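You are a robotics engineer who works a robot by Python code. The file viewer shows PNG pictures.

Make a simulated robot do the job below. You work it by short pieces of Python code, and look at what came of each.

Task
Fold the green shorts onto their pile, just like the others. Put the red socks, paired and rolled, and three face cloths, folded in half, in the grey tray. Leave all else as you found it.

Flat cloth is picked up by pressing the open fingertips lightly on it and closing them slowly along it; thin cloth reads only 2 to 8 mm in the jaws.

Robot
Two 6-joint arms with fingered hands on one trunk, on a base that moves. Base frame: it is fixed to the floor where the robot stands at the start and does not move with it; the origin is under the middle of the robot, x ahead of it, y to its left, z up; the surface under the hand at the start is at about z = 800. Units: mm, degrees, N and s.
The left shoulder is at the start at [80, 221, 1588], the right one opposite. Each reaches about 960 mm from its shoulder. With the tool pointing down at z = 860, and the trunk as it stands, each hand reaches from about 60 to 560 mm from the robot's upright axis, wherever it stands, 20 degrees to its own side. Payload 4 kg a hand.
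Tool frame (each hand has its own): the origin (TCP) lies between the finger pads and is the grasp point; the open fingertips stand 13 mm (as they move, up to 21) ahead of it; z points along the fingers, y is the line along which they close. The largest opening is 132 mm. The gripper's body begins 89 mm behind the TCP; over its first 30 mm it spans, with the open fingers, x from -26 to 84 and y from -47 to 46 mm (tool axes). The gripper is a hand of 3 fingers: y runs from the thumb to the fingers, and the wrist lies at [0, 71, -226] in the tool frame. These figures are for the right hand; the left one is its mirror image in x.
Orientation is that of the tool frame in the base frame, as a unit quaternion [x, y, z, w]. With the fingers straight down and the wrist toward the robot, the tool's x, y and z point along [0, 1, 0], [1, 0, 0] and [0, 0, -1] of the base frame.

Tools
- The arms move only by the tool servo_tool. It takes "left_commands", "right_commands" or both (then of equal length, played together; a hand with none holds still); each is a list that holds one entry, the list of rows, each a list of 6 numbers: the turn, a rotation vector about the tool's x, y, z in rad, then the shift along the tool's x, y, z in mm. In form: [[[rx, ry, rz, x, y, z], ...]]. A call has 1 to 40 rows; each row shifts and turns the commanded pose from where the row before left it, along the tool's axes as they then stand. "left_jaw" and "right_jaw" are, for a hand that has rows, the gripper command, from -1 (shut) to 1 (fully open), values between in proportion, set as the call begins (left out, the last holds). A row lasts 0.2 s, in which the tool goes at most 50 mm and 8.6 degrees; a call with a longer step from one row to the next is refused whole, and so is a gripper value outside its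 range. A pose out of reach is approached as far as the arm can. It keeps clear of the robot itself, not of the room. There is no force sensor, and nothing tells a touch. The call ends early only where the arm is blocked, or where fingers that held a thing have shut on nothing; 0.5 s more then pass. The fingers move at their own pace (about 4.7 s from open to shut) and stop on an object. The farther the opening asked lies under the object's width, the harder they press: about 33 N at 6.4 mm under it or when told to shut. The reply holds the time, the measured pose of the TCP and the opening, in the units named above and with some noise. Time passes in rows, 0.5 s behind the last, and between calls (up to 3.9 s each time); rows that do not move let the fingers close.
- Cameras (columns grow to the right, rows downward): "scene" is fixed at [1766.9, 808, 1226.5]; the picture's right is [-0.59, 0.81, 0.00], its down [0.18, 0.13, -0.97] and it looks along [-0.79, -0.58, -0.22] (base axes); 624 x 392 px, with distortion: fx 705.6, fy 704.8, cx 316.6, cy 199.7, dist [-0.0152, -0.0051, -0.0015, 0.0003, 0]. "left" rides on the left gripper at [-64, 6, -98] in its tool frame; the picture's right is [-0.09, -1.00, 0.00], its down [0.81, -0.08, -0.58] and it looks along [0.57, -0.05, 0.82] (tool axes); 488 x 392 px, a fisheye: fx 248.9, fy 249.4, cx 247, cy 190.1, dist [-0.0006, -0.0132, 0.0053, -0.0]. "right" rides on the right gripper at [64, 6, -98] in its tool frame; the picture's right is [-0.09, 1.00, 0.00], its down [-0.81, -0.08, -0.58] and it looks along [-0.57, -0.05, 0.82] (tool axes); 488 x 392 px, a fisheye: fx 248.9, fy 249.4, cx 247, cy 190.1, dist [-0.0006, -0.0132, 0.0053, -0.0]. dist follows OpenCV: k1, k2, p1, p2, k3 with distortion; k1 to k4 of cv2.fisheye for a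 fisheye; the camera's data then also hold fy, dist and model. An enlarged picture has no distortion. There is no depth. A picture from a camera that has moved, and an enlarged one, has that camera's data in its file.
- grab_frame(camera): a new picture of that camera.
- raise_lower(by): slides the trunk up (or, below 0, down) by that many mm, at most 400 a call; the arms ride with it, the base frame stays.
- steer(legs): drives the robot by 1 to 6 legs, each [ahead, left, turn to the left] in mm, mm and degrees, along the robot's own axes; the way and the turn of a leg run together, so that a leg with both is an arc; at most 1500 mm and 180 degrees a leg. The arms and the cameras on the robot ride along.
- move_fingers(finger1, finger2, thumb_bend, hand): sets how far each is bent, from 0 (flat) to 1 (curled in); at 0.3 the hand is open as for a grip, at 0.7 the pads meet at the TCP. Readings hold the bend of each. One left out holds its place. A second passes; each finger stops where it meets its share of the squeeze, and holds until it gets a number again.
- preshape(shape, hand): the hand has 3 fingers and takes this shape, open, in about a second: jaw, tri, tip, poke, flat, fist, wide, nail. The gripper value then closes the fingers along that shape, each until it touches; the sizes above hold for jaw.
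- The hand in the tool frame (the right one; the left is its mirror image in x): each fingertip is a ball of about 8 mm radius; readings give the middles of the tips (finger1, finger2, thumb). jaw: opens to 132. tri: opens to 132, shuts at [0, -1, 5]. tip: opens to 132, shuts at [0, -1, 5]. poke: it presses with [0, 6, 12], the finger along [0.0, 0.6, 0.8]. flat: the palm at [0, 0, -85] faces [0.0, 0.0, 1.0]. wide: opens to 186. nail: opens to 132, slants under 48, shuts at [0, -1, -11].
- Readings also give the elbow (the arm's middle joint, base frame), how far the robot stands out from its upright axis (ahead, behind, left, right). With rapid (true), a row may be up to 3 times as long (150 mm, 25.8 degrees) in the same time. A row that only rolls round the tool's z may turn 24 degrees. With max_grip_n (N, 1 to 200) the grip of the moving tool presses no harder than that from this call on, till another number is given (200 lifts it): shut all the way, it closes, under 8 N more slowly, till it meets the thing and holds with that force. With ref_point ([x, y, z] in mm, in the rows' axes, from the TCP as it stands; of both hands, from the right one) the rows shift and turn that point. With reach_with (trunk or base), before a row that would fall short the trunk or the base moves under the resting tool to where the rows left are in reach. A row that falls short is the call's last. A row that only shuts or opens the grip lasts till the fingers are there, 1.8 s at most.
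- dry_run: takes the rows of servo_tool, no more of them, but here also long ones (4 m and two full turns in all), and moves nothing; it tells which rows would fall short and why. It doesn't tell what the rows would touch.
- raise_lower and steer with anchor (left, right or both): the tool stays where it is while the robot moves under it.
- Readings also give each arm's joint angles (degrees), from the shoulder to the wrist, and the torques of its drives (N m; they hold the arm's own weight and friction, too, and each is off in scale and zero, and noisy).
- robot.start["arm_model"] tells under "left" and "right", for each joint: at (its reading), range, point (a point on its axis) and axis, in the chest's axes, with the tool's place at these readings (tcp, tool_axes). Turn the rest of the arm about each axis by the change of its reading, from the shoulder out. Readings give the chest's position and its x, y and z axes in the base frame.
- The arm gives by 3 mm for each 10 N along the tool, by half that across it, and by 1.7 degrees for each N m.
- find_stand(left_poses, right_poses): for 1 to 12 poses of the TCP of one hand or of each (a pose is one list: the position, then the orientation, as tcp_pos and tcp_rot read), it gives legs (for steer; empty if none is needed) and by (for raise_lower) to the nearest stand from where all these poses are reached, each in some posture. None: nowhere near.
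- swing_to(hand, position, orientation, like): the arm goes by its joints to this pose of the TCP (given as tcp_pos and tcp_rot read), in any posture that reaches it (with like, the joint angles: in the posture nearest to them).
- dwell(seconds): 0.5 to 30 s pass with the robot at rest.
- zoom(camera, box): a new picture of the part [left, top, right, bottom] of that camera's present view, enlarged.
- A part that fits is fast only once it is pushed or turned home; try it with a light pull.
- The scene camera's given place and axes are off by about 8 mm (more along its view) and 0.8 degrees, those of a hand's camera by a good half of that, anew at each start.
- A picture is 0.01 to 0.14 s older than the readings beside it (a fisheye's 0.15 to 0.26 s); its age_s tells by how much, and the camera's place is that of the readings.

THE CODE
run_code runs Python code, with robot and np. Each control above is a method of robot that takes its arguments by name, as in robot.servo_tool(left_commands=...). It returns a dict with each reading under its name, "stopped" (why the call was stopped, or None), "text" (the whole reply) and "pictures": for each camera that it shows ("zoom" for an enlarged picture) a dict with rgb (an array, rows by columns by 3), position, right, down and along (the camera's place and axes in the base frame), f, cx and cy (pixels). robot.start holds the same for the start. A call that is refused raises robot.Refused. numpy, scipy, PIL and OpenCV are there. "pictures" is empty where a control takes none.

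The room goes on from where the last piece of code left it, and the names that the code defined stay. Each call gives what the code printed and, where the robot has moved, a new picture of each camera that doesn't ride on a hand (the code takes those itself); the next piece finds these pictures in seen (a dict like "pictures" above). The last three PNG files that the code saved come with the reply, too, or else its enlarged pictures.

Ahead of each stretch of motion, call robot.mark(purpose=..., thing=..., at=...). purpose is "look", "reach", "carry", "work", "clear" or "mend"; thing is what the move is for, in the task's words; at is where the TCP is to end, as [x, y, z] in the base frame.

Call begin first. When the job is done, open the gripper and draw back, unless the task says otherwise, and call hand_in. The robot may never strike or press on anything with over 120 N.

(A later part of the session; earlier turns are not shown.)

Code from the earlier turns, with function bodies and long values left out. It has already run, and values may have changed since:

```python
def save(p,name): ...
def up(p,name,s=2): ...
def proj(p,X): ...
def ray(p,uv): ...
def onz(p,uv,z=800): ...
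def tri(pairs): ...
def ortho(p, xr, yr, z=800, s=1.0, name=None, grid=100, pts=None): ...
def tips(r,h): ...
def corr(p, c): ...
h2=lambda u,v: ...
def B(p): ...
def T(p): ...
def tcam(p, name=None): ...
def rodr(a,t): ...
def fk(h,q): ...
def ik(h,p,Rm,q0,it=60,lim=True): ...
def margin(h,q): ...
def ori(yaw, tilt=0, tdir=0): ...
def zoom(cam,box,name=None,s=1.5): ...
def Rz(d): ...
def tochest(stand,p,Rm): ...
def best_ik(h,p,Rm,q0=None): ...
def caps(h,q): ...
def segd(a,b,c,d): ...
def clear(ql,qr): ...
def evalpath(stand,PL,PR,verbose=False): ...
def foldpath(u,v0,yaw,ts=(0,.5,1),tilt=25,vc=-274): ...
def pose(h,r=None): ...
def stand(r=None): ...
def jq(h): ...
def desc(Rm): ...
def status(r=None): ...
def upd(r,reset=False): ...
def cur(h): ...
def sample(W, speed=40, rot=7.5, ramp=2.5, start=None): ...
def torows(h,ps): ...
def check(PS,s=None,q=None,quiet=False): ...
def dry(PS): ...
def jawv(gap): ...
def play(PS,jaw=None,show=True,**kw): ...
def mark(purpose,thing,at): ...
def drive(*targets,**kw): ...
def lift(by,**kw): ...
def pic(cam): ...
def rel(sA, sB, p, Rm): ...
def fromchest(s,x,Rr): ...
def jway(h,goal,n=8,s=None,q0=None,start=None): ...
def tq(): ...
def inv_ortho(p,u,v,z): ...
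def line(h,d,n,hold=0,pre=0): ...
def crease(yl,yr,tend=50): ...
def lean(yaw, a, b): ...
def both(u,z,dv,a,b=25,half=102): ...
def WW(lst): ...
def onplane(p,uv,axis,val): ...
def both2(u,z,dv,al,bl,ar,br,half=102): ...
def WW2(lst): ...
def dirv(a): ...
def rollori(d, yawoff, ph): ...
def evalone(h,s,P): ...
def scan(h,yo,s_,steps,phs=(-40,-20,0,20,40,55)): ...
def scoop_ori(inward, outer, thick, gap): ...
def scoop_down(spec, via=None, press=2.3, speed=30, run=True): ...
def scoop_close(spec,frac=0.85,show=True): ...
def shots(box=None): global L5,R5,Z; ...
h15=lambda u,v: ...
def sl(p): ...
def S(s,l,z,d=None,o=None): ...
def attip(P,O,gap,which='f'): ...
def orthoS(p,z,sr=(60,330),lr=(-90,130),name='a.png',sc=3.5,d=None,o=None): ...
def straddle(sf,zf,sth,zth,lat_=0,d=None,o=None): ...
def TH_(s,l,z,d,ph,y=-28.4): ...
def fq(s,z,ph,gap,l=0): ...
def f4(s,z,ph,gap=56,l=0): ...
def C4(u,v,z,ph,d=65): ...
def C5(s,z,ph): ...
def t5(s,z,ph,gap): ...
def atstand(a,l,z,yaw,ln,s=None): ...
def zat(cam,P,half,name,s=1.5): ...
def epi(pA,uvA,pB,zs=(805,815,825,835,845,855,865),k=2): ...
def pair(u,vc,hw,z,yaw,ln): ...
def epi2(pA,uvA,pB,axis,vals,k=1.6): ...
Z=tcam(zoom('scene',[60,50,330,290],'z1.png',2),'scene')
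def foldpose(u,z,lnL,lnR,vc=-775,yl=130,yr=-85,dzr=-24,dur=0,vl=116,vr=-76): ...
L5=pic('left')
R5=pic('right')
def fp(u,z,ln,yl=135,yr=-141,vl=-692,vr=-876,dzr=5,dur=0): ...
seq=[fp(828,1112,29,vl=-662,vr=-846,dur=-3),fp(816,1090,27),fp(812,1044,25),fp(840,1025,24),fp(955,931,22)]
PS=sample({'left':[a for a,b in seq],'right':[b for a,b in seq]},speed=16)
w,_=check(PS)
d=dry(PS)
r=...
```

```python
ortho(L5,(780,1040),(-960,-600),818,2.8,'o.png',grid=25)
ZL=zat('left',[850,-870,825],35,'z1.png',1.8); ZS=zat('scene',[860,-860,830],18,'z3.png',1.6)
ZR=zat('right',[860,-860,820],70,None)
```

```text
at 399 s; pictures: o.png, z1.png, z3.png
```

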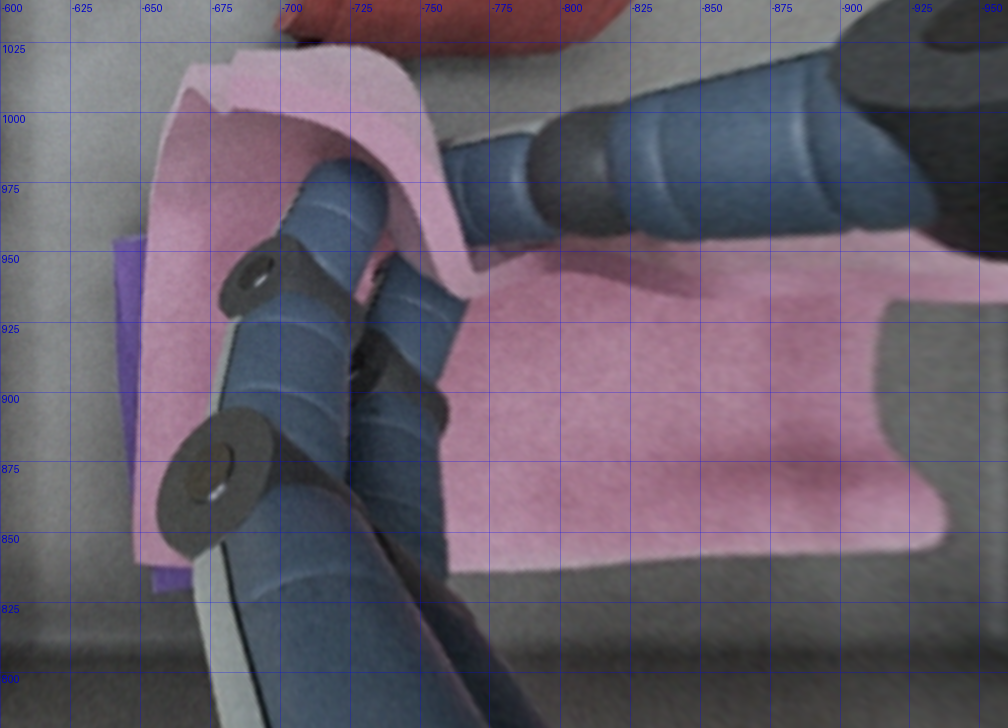

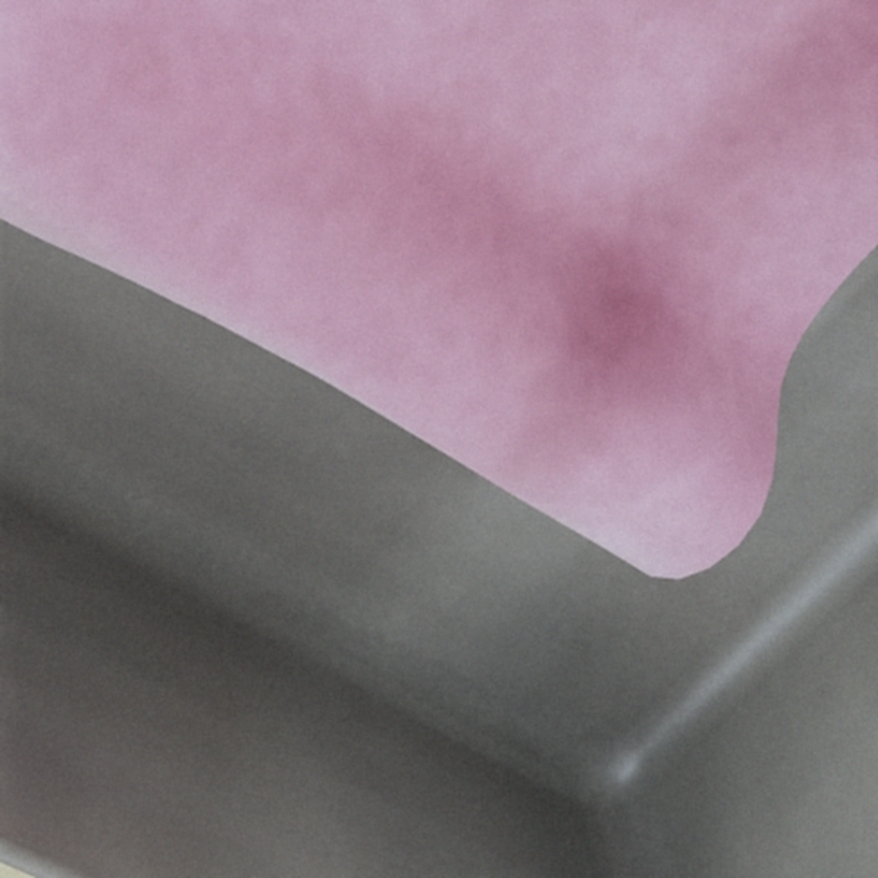

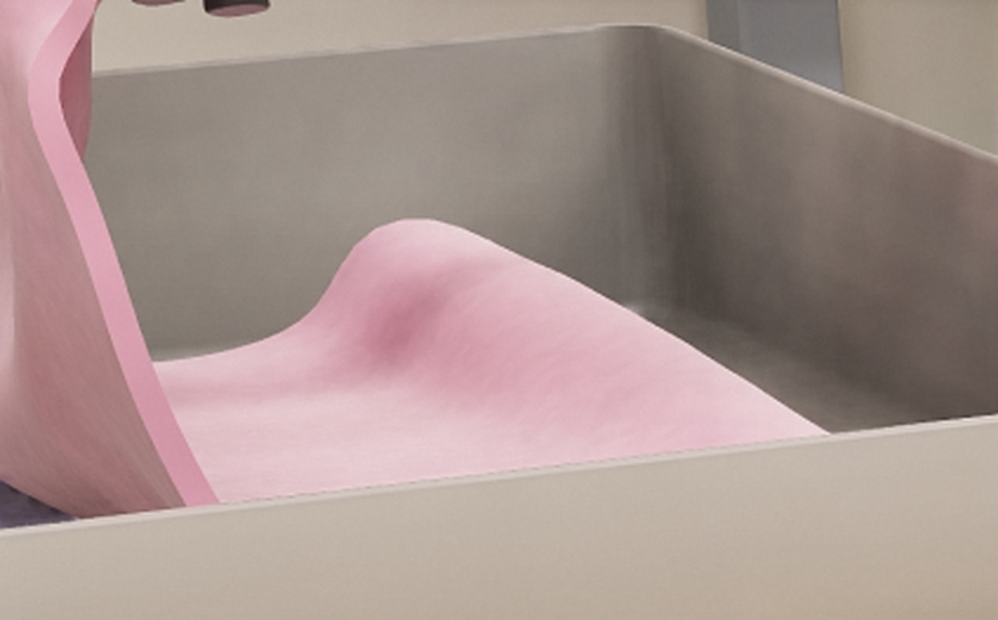

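```python
seq=[fp(900,985,23),fp(872,1035,24),fp(890,1062,24),fp(925,1072,25)]
mark('mend','face cloths',seq[-1][0][0])
PS=sample({'left':[a for a,b in seq],'right':[b for a,b in seq]},speed=16)
w,_=check(PS); d=dry(PS)
if w['err']<3 and w['clear']>20 and 'every row' in d['text']:
    r=play(PS); print(r['left_bend'],r['right_bend'])
```

```text
check 16 rows {'err': 0.3, 'marg': 16.6, 'clear': 84.1, 'jump': 4.0, 'elbz': 1094.0} [] {'left': [-25.0, 19.0, 100.0, 7.0, -59.0, 153.0], 'right': [5.0, 13.0, 109.0, 30.0, -68.0, 133.0]}
dry: every row is in reach
left fingertips at the last pose, as now bent (base frame): [[719.0, -903.0, 1068.0], [698.0, -915.0, 1062.0], [714.0, -921.0, 1071.0]]
right fingertips at the last pose, as now bent (base frame): [[662.0, -1104.0, 1073.0], [654.0, -1083.0, 1067.0], [668.0, -1088.0, 1075.0]]
t 402.8 stopped None stand [ 271.6 -665.6    0.  1465.4]
  left [ 924.2 -694.1 1071.7] ori 135.0 24.7 0 gap 0.0 q [-24.  19. 101.   7. -60. 153.] tipz [1068.7 1061.7 1070.7]
  right [ 925.1 -877.5 1076.4] ori -141.0 24.8 1 gap 0.0 q [  4.  13. 110.  30. -69. 134.] tipz [1072.1 1066.4 1073.6]
[0.71, 0.71, 0.7] [0.71, 0.71, 0.7]
at 403 s; pictures: scene
```

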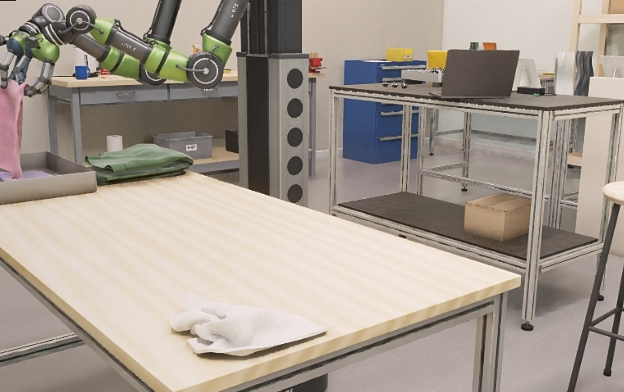

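```python
shots([0,80,170,220])
```

```text
at 404 s; pictures: l.png, r.png, z1.png
```

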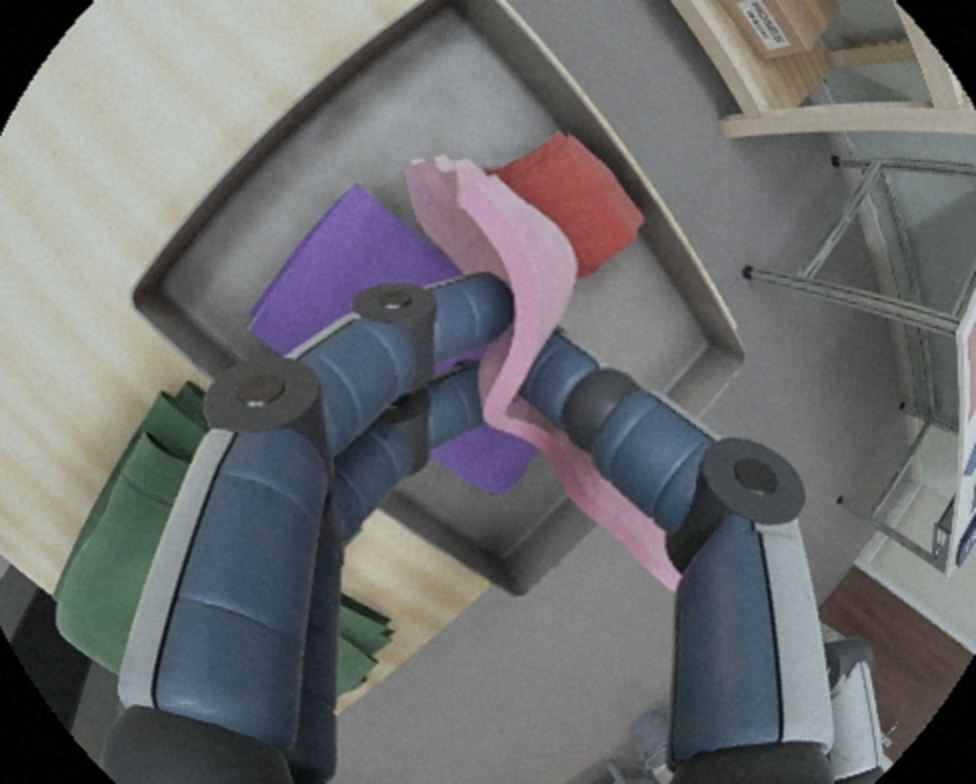

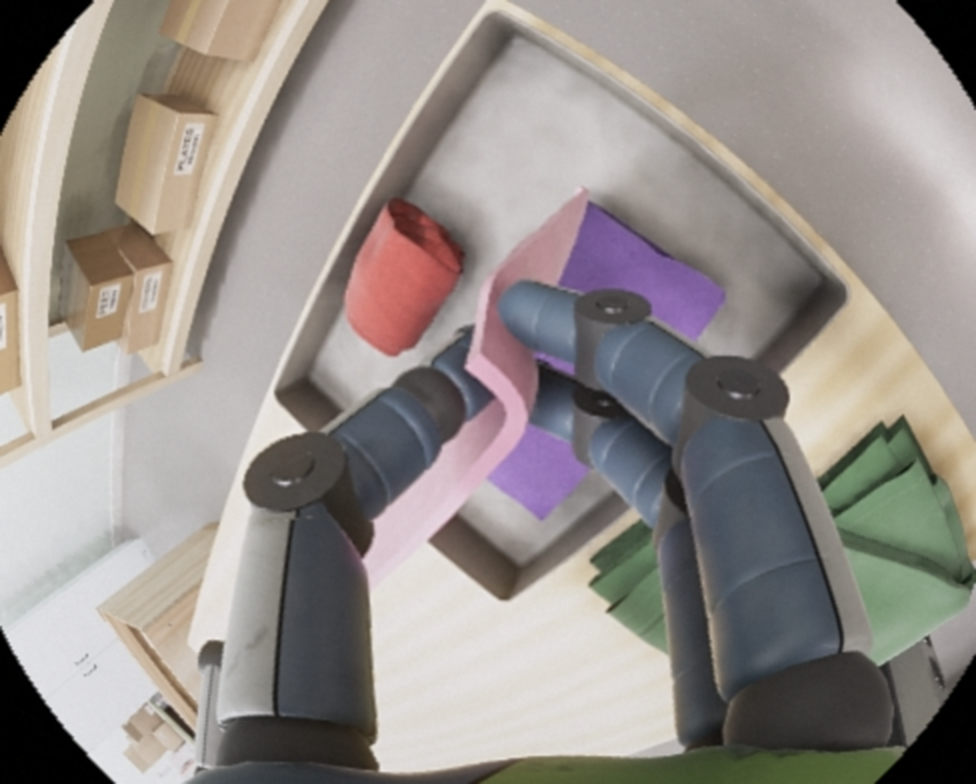

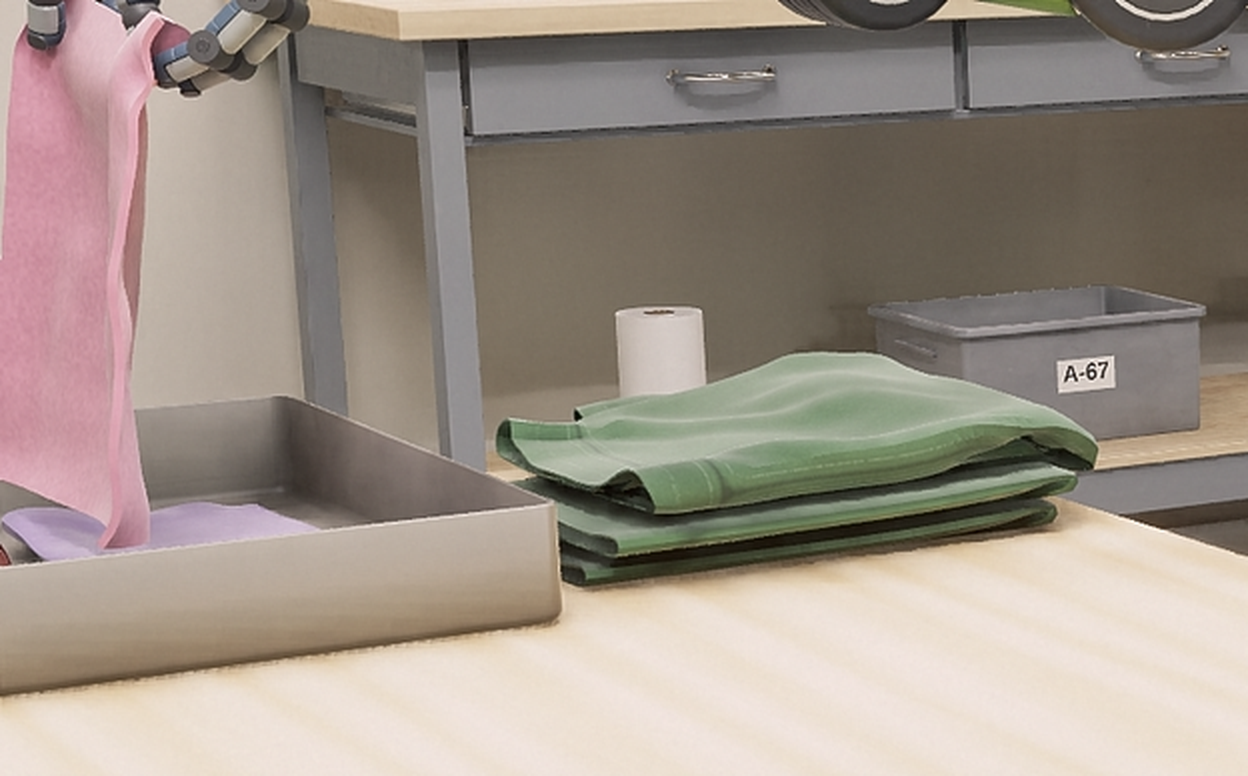

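```python
print('BL',tri([(Z,h2(102,548)),(L5,h2(410,163))]))
print('bend',tri([(Z,h2(149,541)),(L5,h2(415,215))]))
print('BR',onz(R5,[h2(584,187)],848))
print('purple',onz(L5,[h2(357,185),h2(249,328),h2(497,495)],818),onz(R5,[h2(588,203),h2(725,297),h2(542,520)],818))
```

```text
BL (array([ 986.6, -656.3,  847. ]), [0.8, 0.8])
bend (array([ 962. , -683.1,  843.5]), [3.2, 3.2])
BR [[ 977.7 -903.7  848. ]]
purple [[ 953.9 -642.3  818. ]
 [ 828.9 -656.   818. ]
 [ 855.1 -903.7  818. ]] [[ 973.4 -893.4  818. ]
 [ 853.8 -906.8  818. ]
 [ 829.5 -652.4  818. ]]
at 404 s; pictures: none, as the robot has not moved
```

```python
kw=dict(vl=-694,vr=-878)
seq=[fp(920,1050,24,**kw),fp(900,1027,23,**kw),fp(822,936,17,**kw)]
mark('work','face cloths',seq[-1][0][0])
PS=sample({'left':[a for a,b in seq],'right':[b for a,b in seq]},speed=15)
w,_=check(PS); d=dry(PS)
if w['err']<3 and w['clear']>20 and 'every row' in d['text']:
    r=play(PS); shots([0,110,150,215]); print(r['left_bend'],r['right_bend'])
```

```text
check 15 rows {'err': 0.2, 'marg': 13.6, 'clear': 84.1, 'jump': 1.6, 'elbz': 1089.2} [] {'left': [-29.0, 5.0, 99.0, 6.0, -50.0, 158.0], 'right': [6.0, -4.0, 109.0, 33.0, -61.0, 126.0]}
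dry: every row is in reach
left fingertips at the last pose, as now bent (base frame): [[618.0, -878.0, 931.0], [597.0, -889.0, 927.0], [614.0, -896.0, 934.0]]
right fingertips at the last pose, as now bent (base frame): [[562.0, -1078.0, 936.0], [553.0, -1057.0, 932.0], [568.0, -1063.0, 938.0]]
t 408.1 stopped None stand [ 271.6 -665.6    0.  1465.4]
  left [ 821.8 -696.   935.6] ori 135.0 17.2 0 gap 0.0 q [-29.   4.  99.   5. -50. 158.] tipz [931.7 926.9 933.5]
  right [ 821.8 -879.1  941. ] ori -141.0 17.0 1 gap 0.0 q [  6.  -4. 109.  33. -61. 127.] tipz [936.  932.2 937.3]
[0.71, 0.71, 0.7] [0.71, 0.71, 0.7]
at 408 s; pictures: scene, l.png, r.png, z1.png
```

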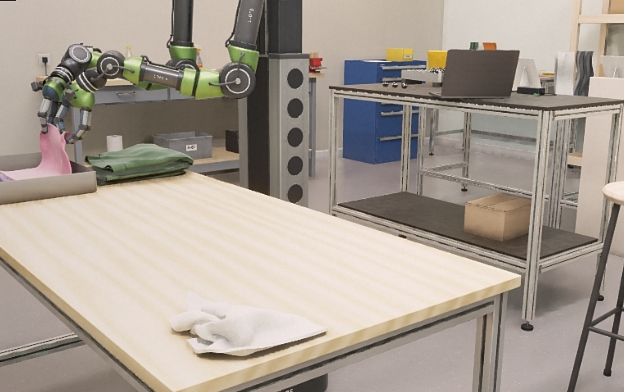

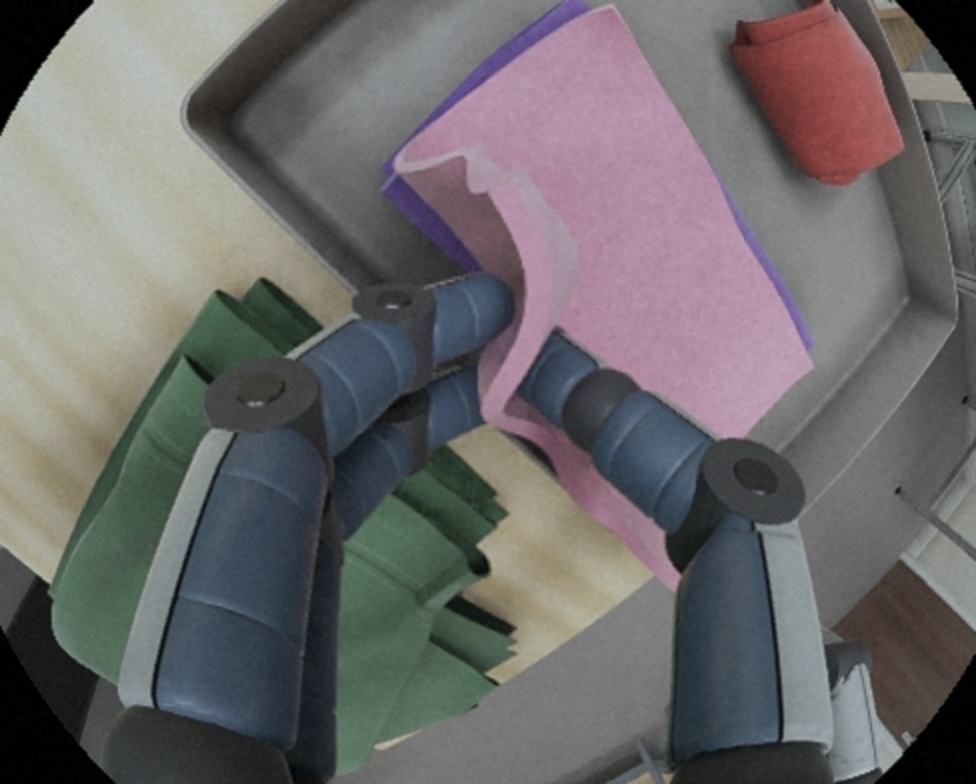

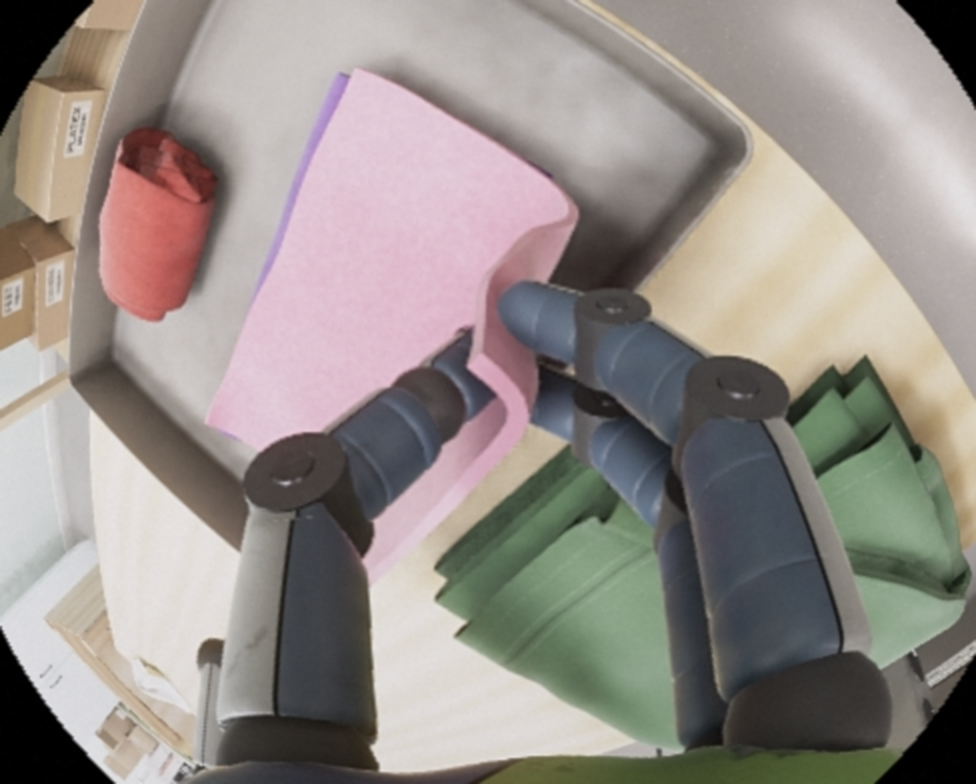

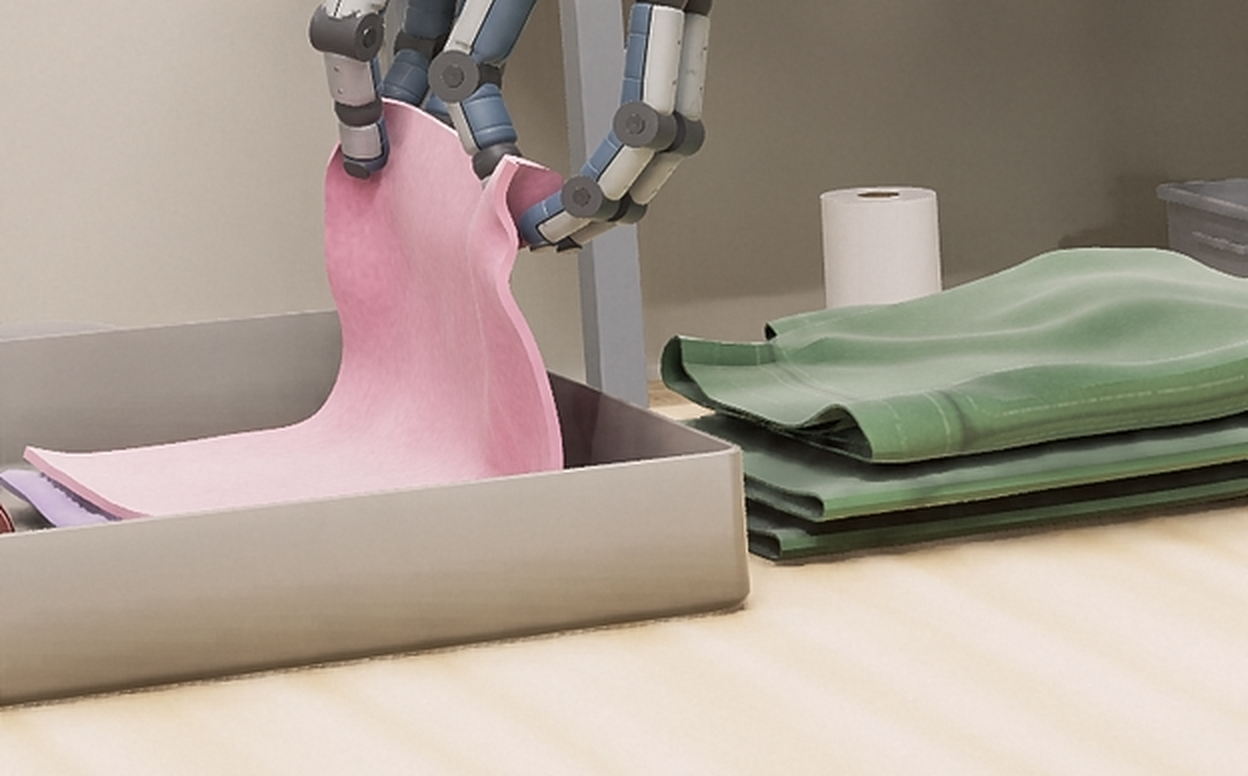

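```python
print('FL',tri([(L5,h2(612,6)),(R5,h2(208,422))]),onz(L5,[h2(612,6)],832))
print('FR',tri([(L5,h2(815,369)),(R5,h2(354,70))]),onz(R5,[h2(354,70)],836))
ortho(L5,(790,1030),(-960,-600),828,2.8,'o.png',grid=25)
ortho(R5,(790,1030),(-960,-600),828,2.8,'o2.png',grid=25)
```

```text
FL (array([ 956.6, -653.9,  839.8]), [0.1, 0.1]) [[ 961.7 -654.1  832. ]]
FR (array([ 961.4, -903.3,  831.9]), [1.0, 1.0]) [[ 957.8 -904.   836. ]]
at 408 s; pictures: o.png, o2.png
```

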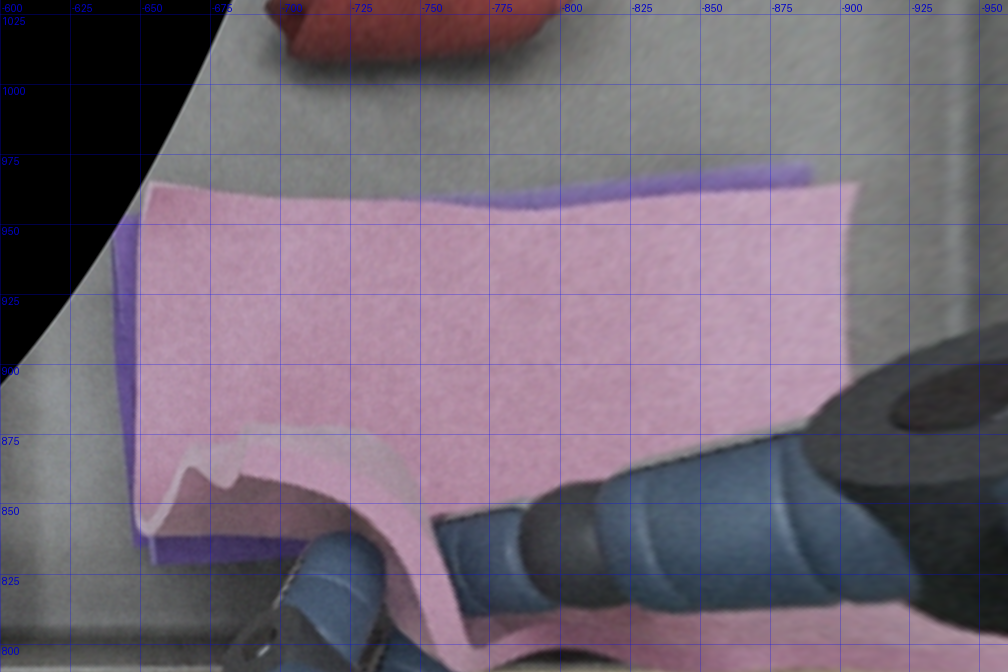

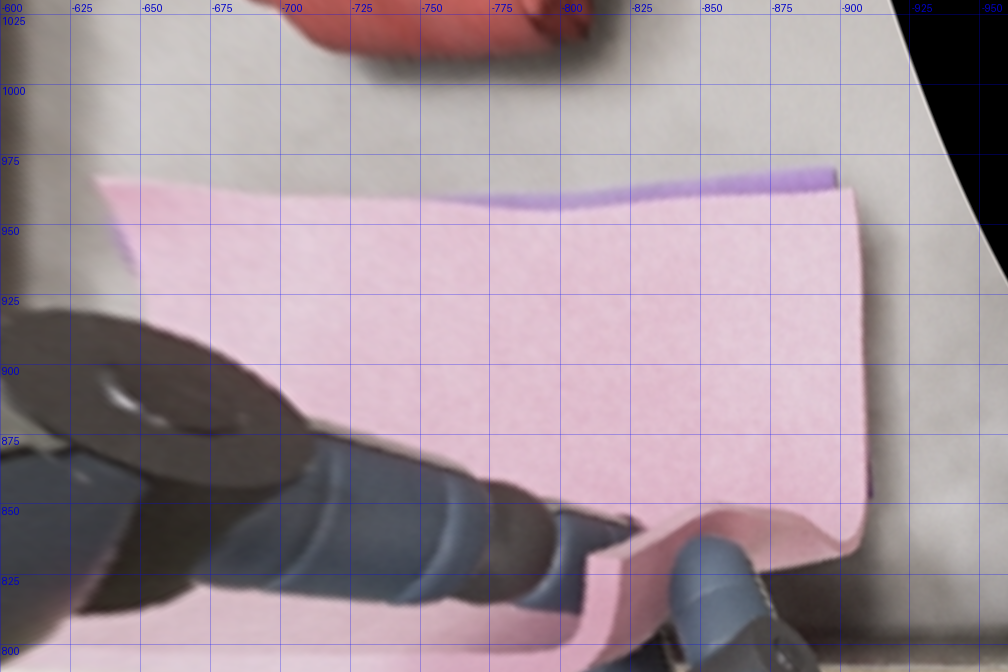

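```python
kw=dict(vl=-695,vr=-879,dzr=2)
seq=[fp(855,922,14,138,-144,**kw),fp(890,892,11,142,-148,**kw),fp(916,866,8,146,-152,**kw),fp(930,850,6,147,-154,**kw)]
mark('work','face cloths',seq[-1][0][0])
PS=sample({'left':[a for a,b in seq],'right':[b for a,b in seq]},speed=16,rot=4)
w,_=check(PS); d=dry(PS)
if w['err']<3 and w['clear']>20 and 'every row' in d['text']:
    r=play(PS); shots([0,130,110,205]); print(r['left_bend'],r['right_bend'])
```

```text
check 12 rows {'err': 0.2, 'marg': 6.7, 'clear': 83.9, 'jump': 5.6, 'elbz': 1089.4} [] {'left': [-23.0, 27.0, 55.0, 7.0, -38.0, 165.0], 'right': [3.0, 18.0, 70.0, 25.0, -48.0, 140.0]}
dry: every row is in reach
left fingertips at the last pose, as now bent (base frame): [[719.0, -906.0, 844.0], [701.0, -921.0, 843.0], [719.0, -924.0, 847.0]]
right fingertips at the last pose, as now bent (base frame): [[662.0, -1107.0, 846.0], [658.0, -1084.0, 845.0], [671.0, -1093.0, 848.0]]
t 411.1 stopped None stand [ 271.6 -665.6    0.  1465.4]
  left [ 930.2 -697.1  849.8] ori 147.0 6.2 1 gap 0.0 q [-23.  26.  57.   7. -38. 165.] tipz [844.5 843.4 846.4]
  right [ 929.9 -880.1  851.5] ori -154.0 5.9 0 gap 0.0 q [  2.  18.  71.  24. -48. 141.] tipz [845.4 845.  846.7]
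[0.71, 0.71, 0.7] [0.71, 0.71, 0.7]
at 411 s; pictures: scene, l.png, r.png, z1.png
```

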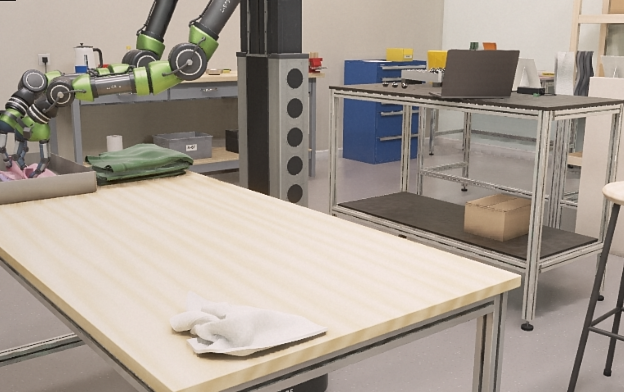

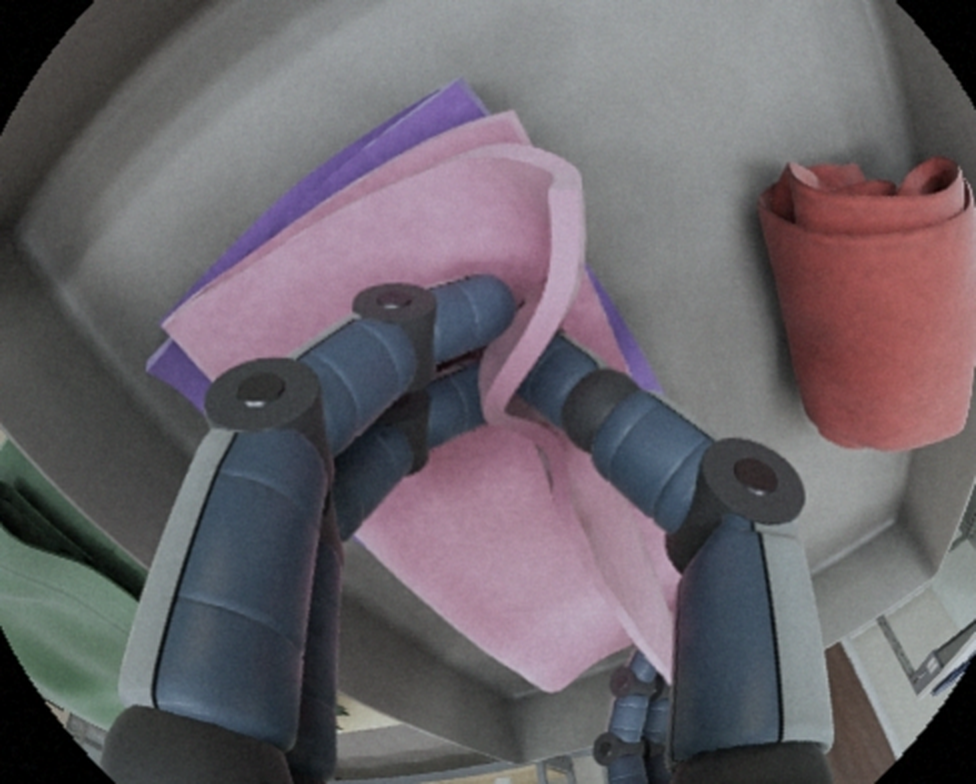

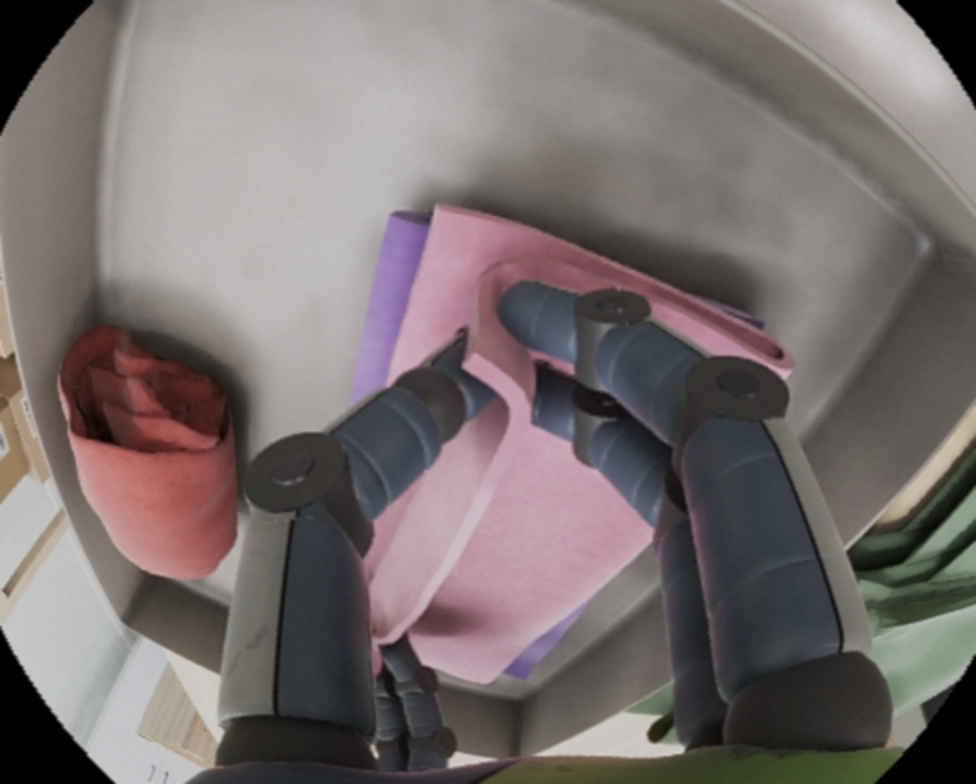

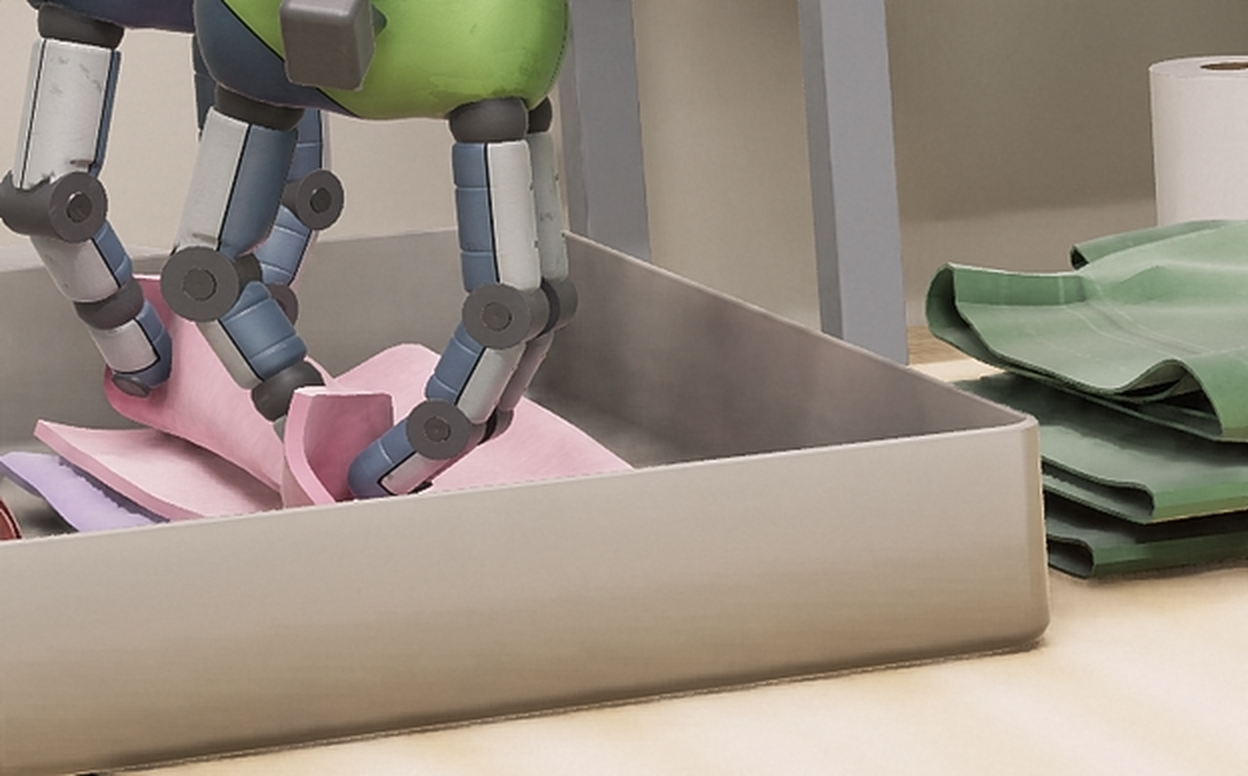

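```python
mark('clear','face cloths',[960,-790,900])
PS={'left':line('left',dirv(-33)*11+[0,2,2],7,2),'right':line('right',dirv(26)*11+[0,-3,1],7,2)}
r=play(PS,jaw={'left':38,'right':38},max_grip_n=200); shots([0,130,110,205])
```

```text
t 412.9 stopped None stand [ 271.6 -665.6    0.  1465.4]
  left [ 939.4 -700.7  851.4] ori 147.0 6.2 1 gap 39.6 q [-23.  28.  54.   7. -37. 165.] tipz [844.6 843.5 849.8]
  right [ 939.9 -878.3  851.9] ori -154.0 6.0 -1 gap 39.6 q [  2.  19.  68.  24. -48. 141.] tipz [845.  843.2 850.8]
at 413 s; pictures: scene, l.png, r.png, z1.png
```

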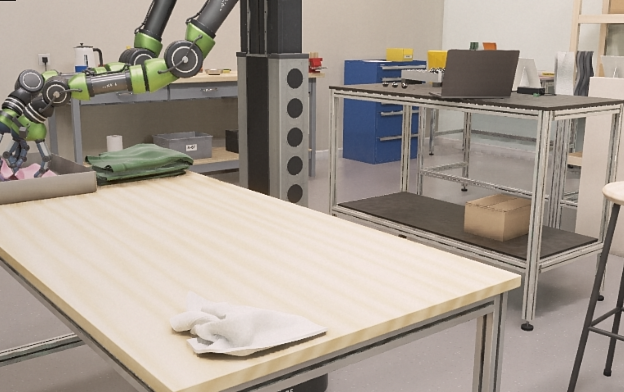

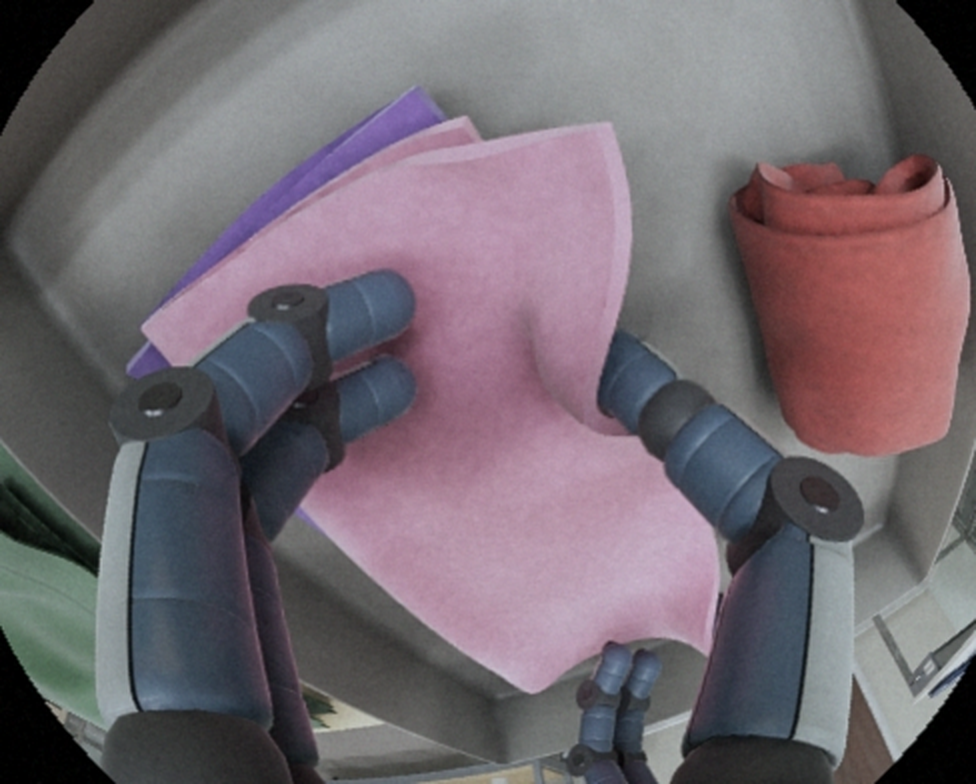

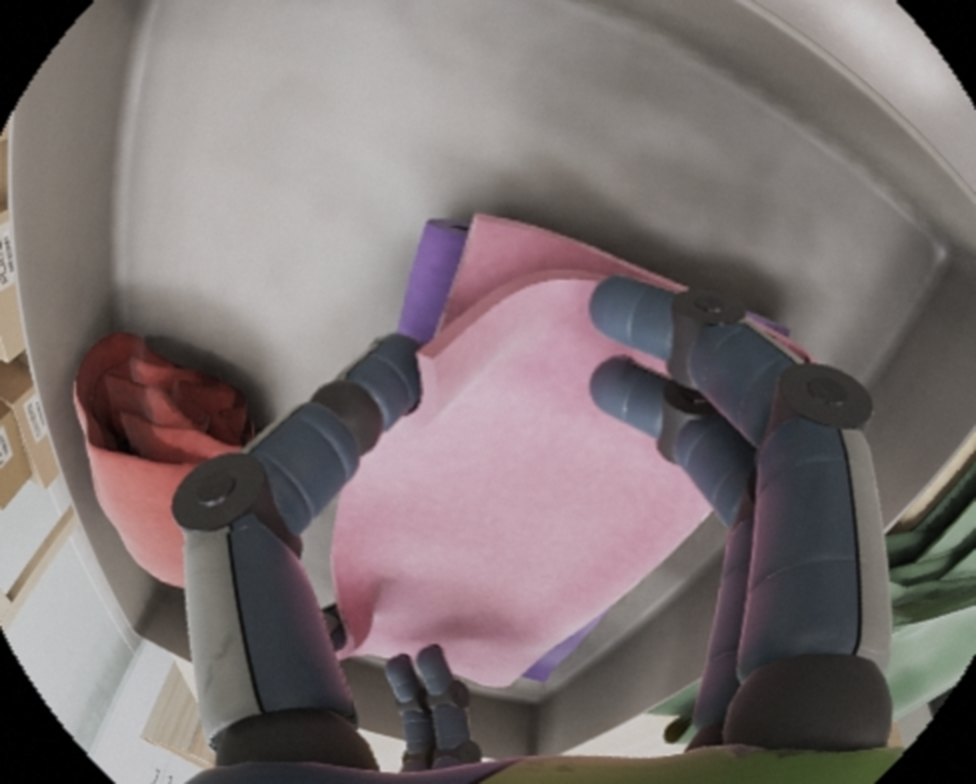

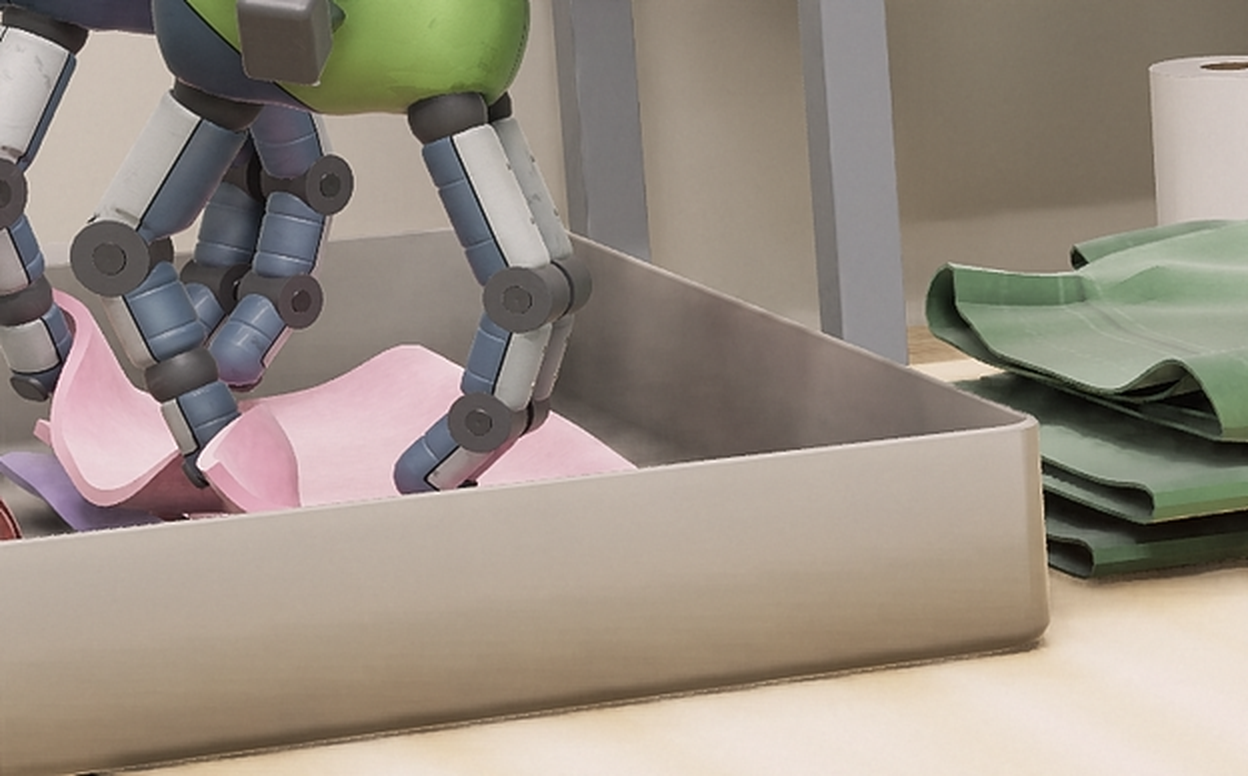

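```python
pl,Ol=cur('left'); pr,Or=cur('right')
PS=sample({'left':[(pl+[14,-6,3],Ol),(pl+[27,-8,10],ori(143,9,0)),(pl+[25,-5,55],ori(135,14,0))],'right':[(pr+[14,3,1],Or),(pr+[27,3,8],ori(-150,9,0)),(pr+[25,0,55],ori(-140,14,0))]},speed=14,rot=5)
w,_=check(PS)
if w['err']<3: r=play(PS); shots([0,130,110,205])
```

```text
check 9 rows {'err': 0.3, 'marg': 7.2, 'clear': 67.1, 'jump': 5.4, 'elbz': 1126.6} [] {'left': [-22.0, 28.0, 62.0, 16.0, -41.0, 146.0], 'right': [4.0, 20.0, 74.0, 35.0, -54.0, 122.0]}
t 415.3 stopped None stand [ 271.6 -665.6    0.  1465.4]
  left [ 964.7 -705.9  906.6] ori 135.0 14.0 0 gap 39.6 q [-22.  27.  63.  16. -42. 146.] tipz [899.  895.2 907.5]
  right [ 964.7 -878.8  907.4] ori -140.2 13.7 0 gap 39.6 q [  4.  20.  75.  34. -55. 123.] tipz [899.5 895.3 909.1]
at 415 s; pictures: scene, l.png, r.png, z1.png
```

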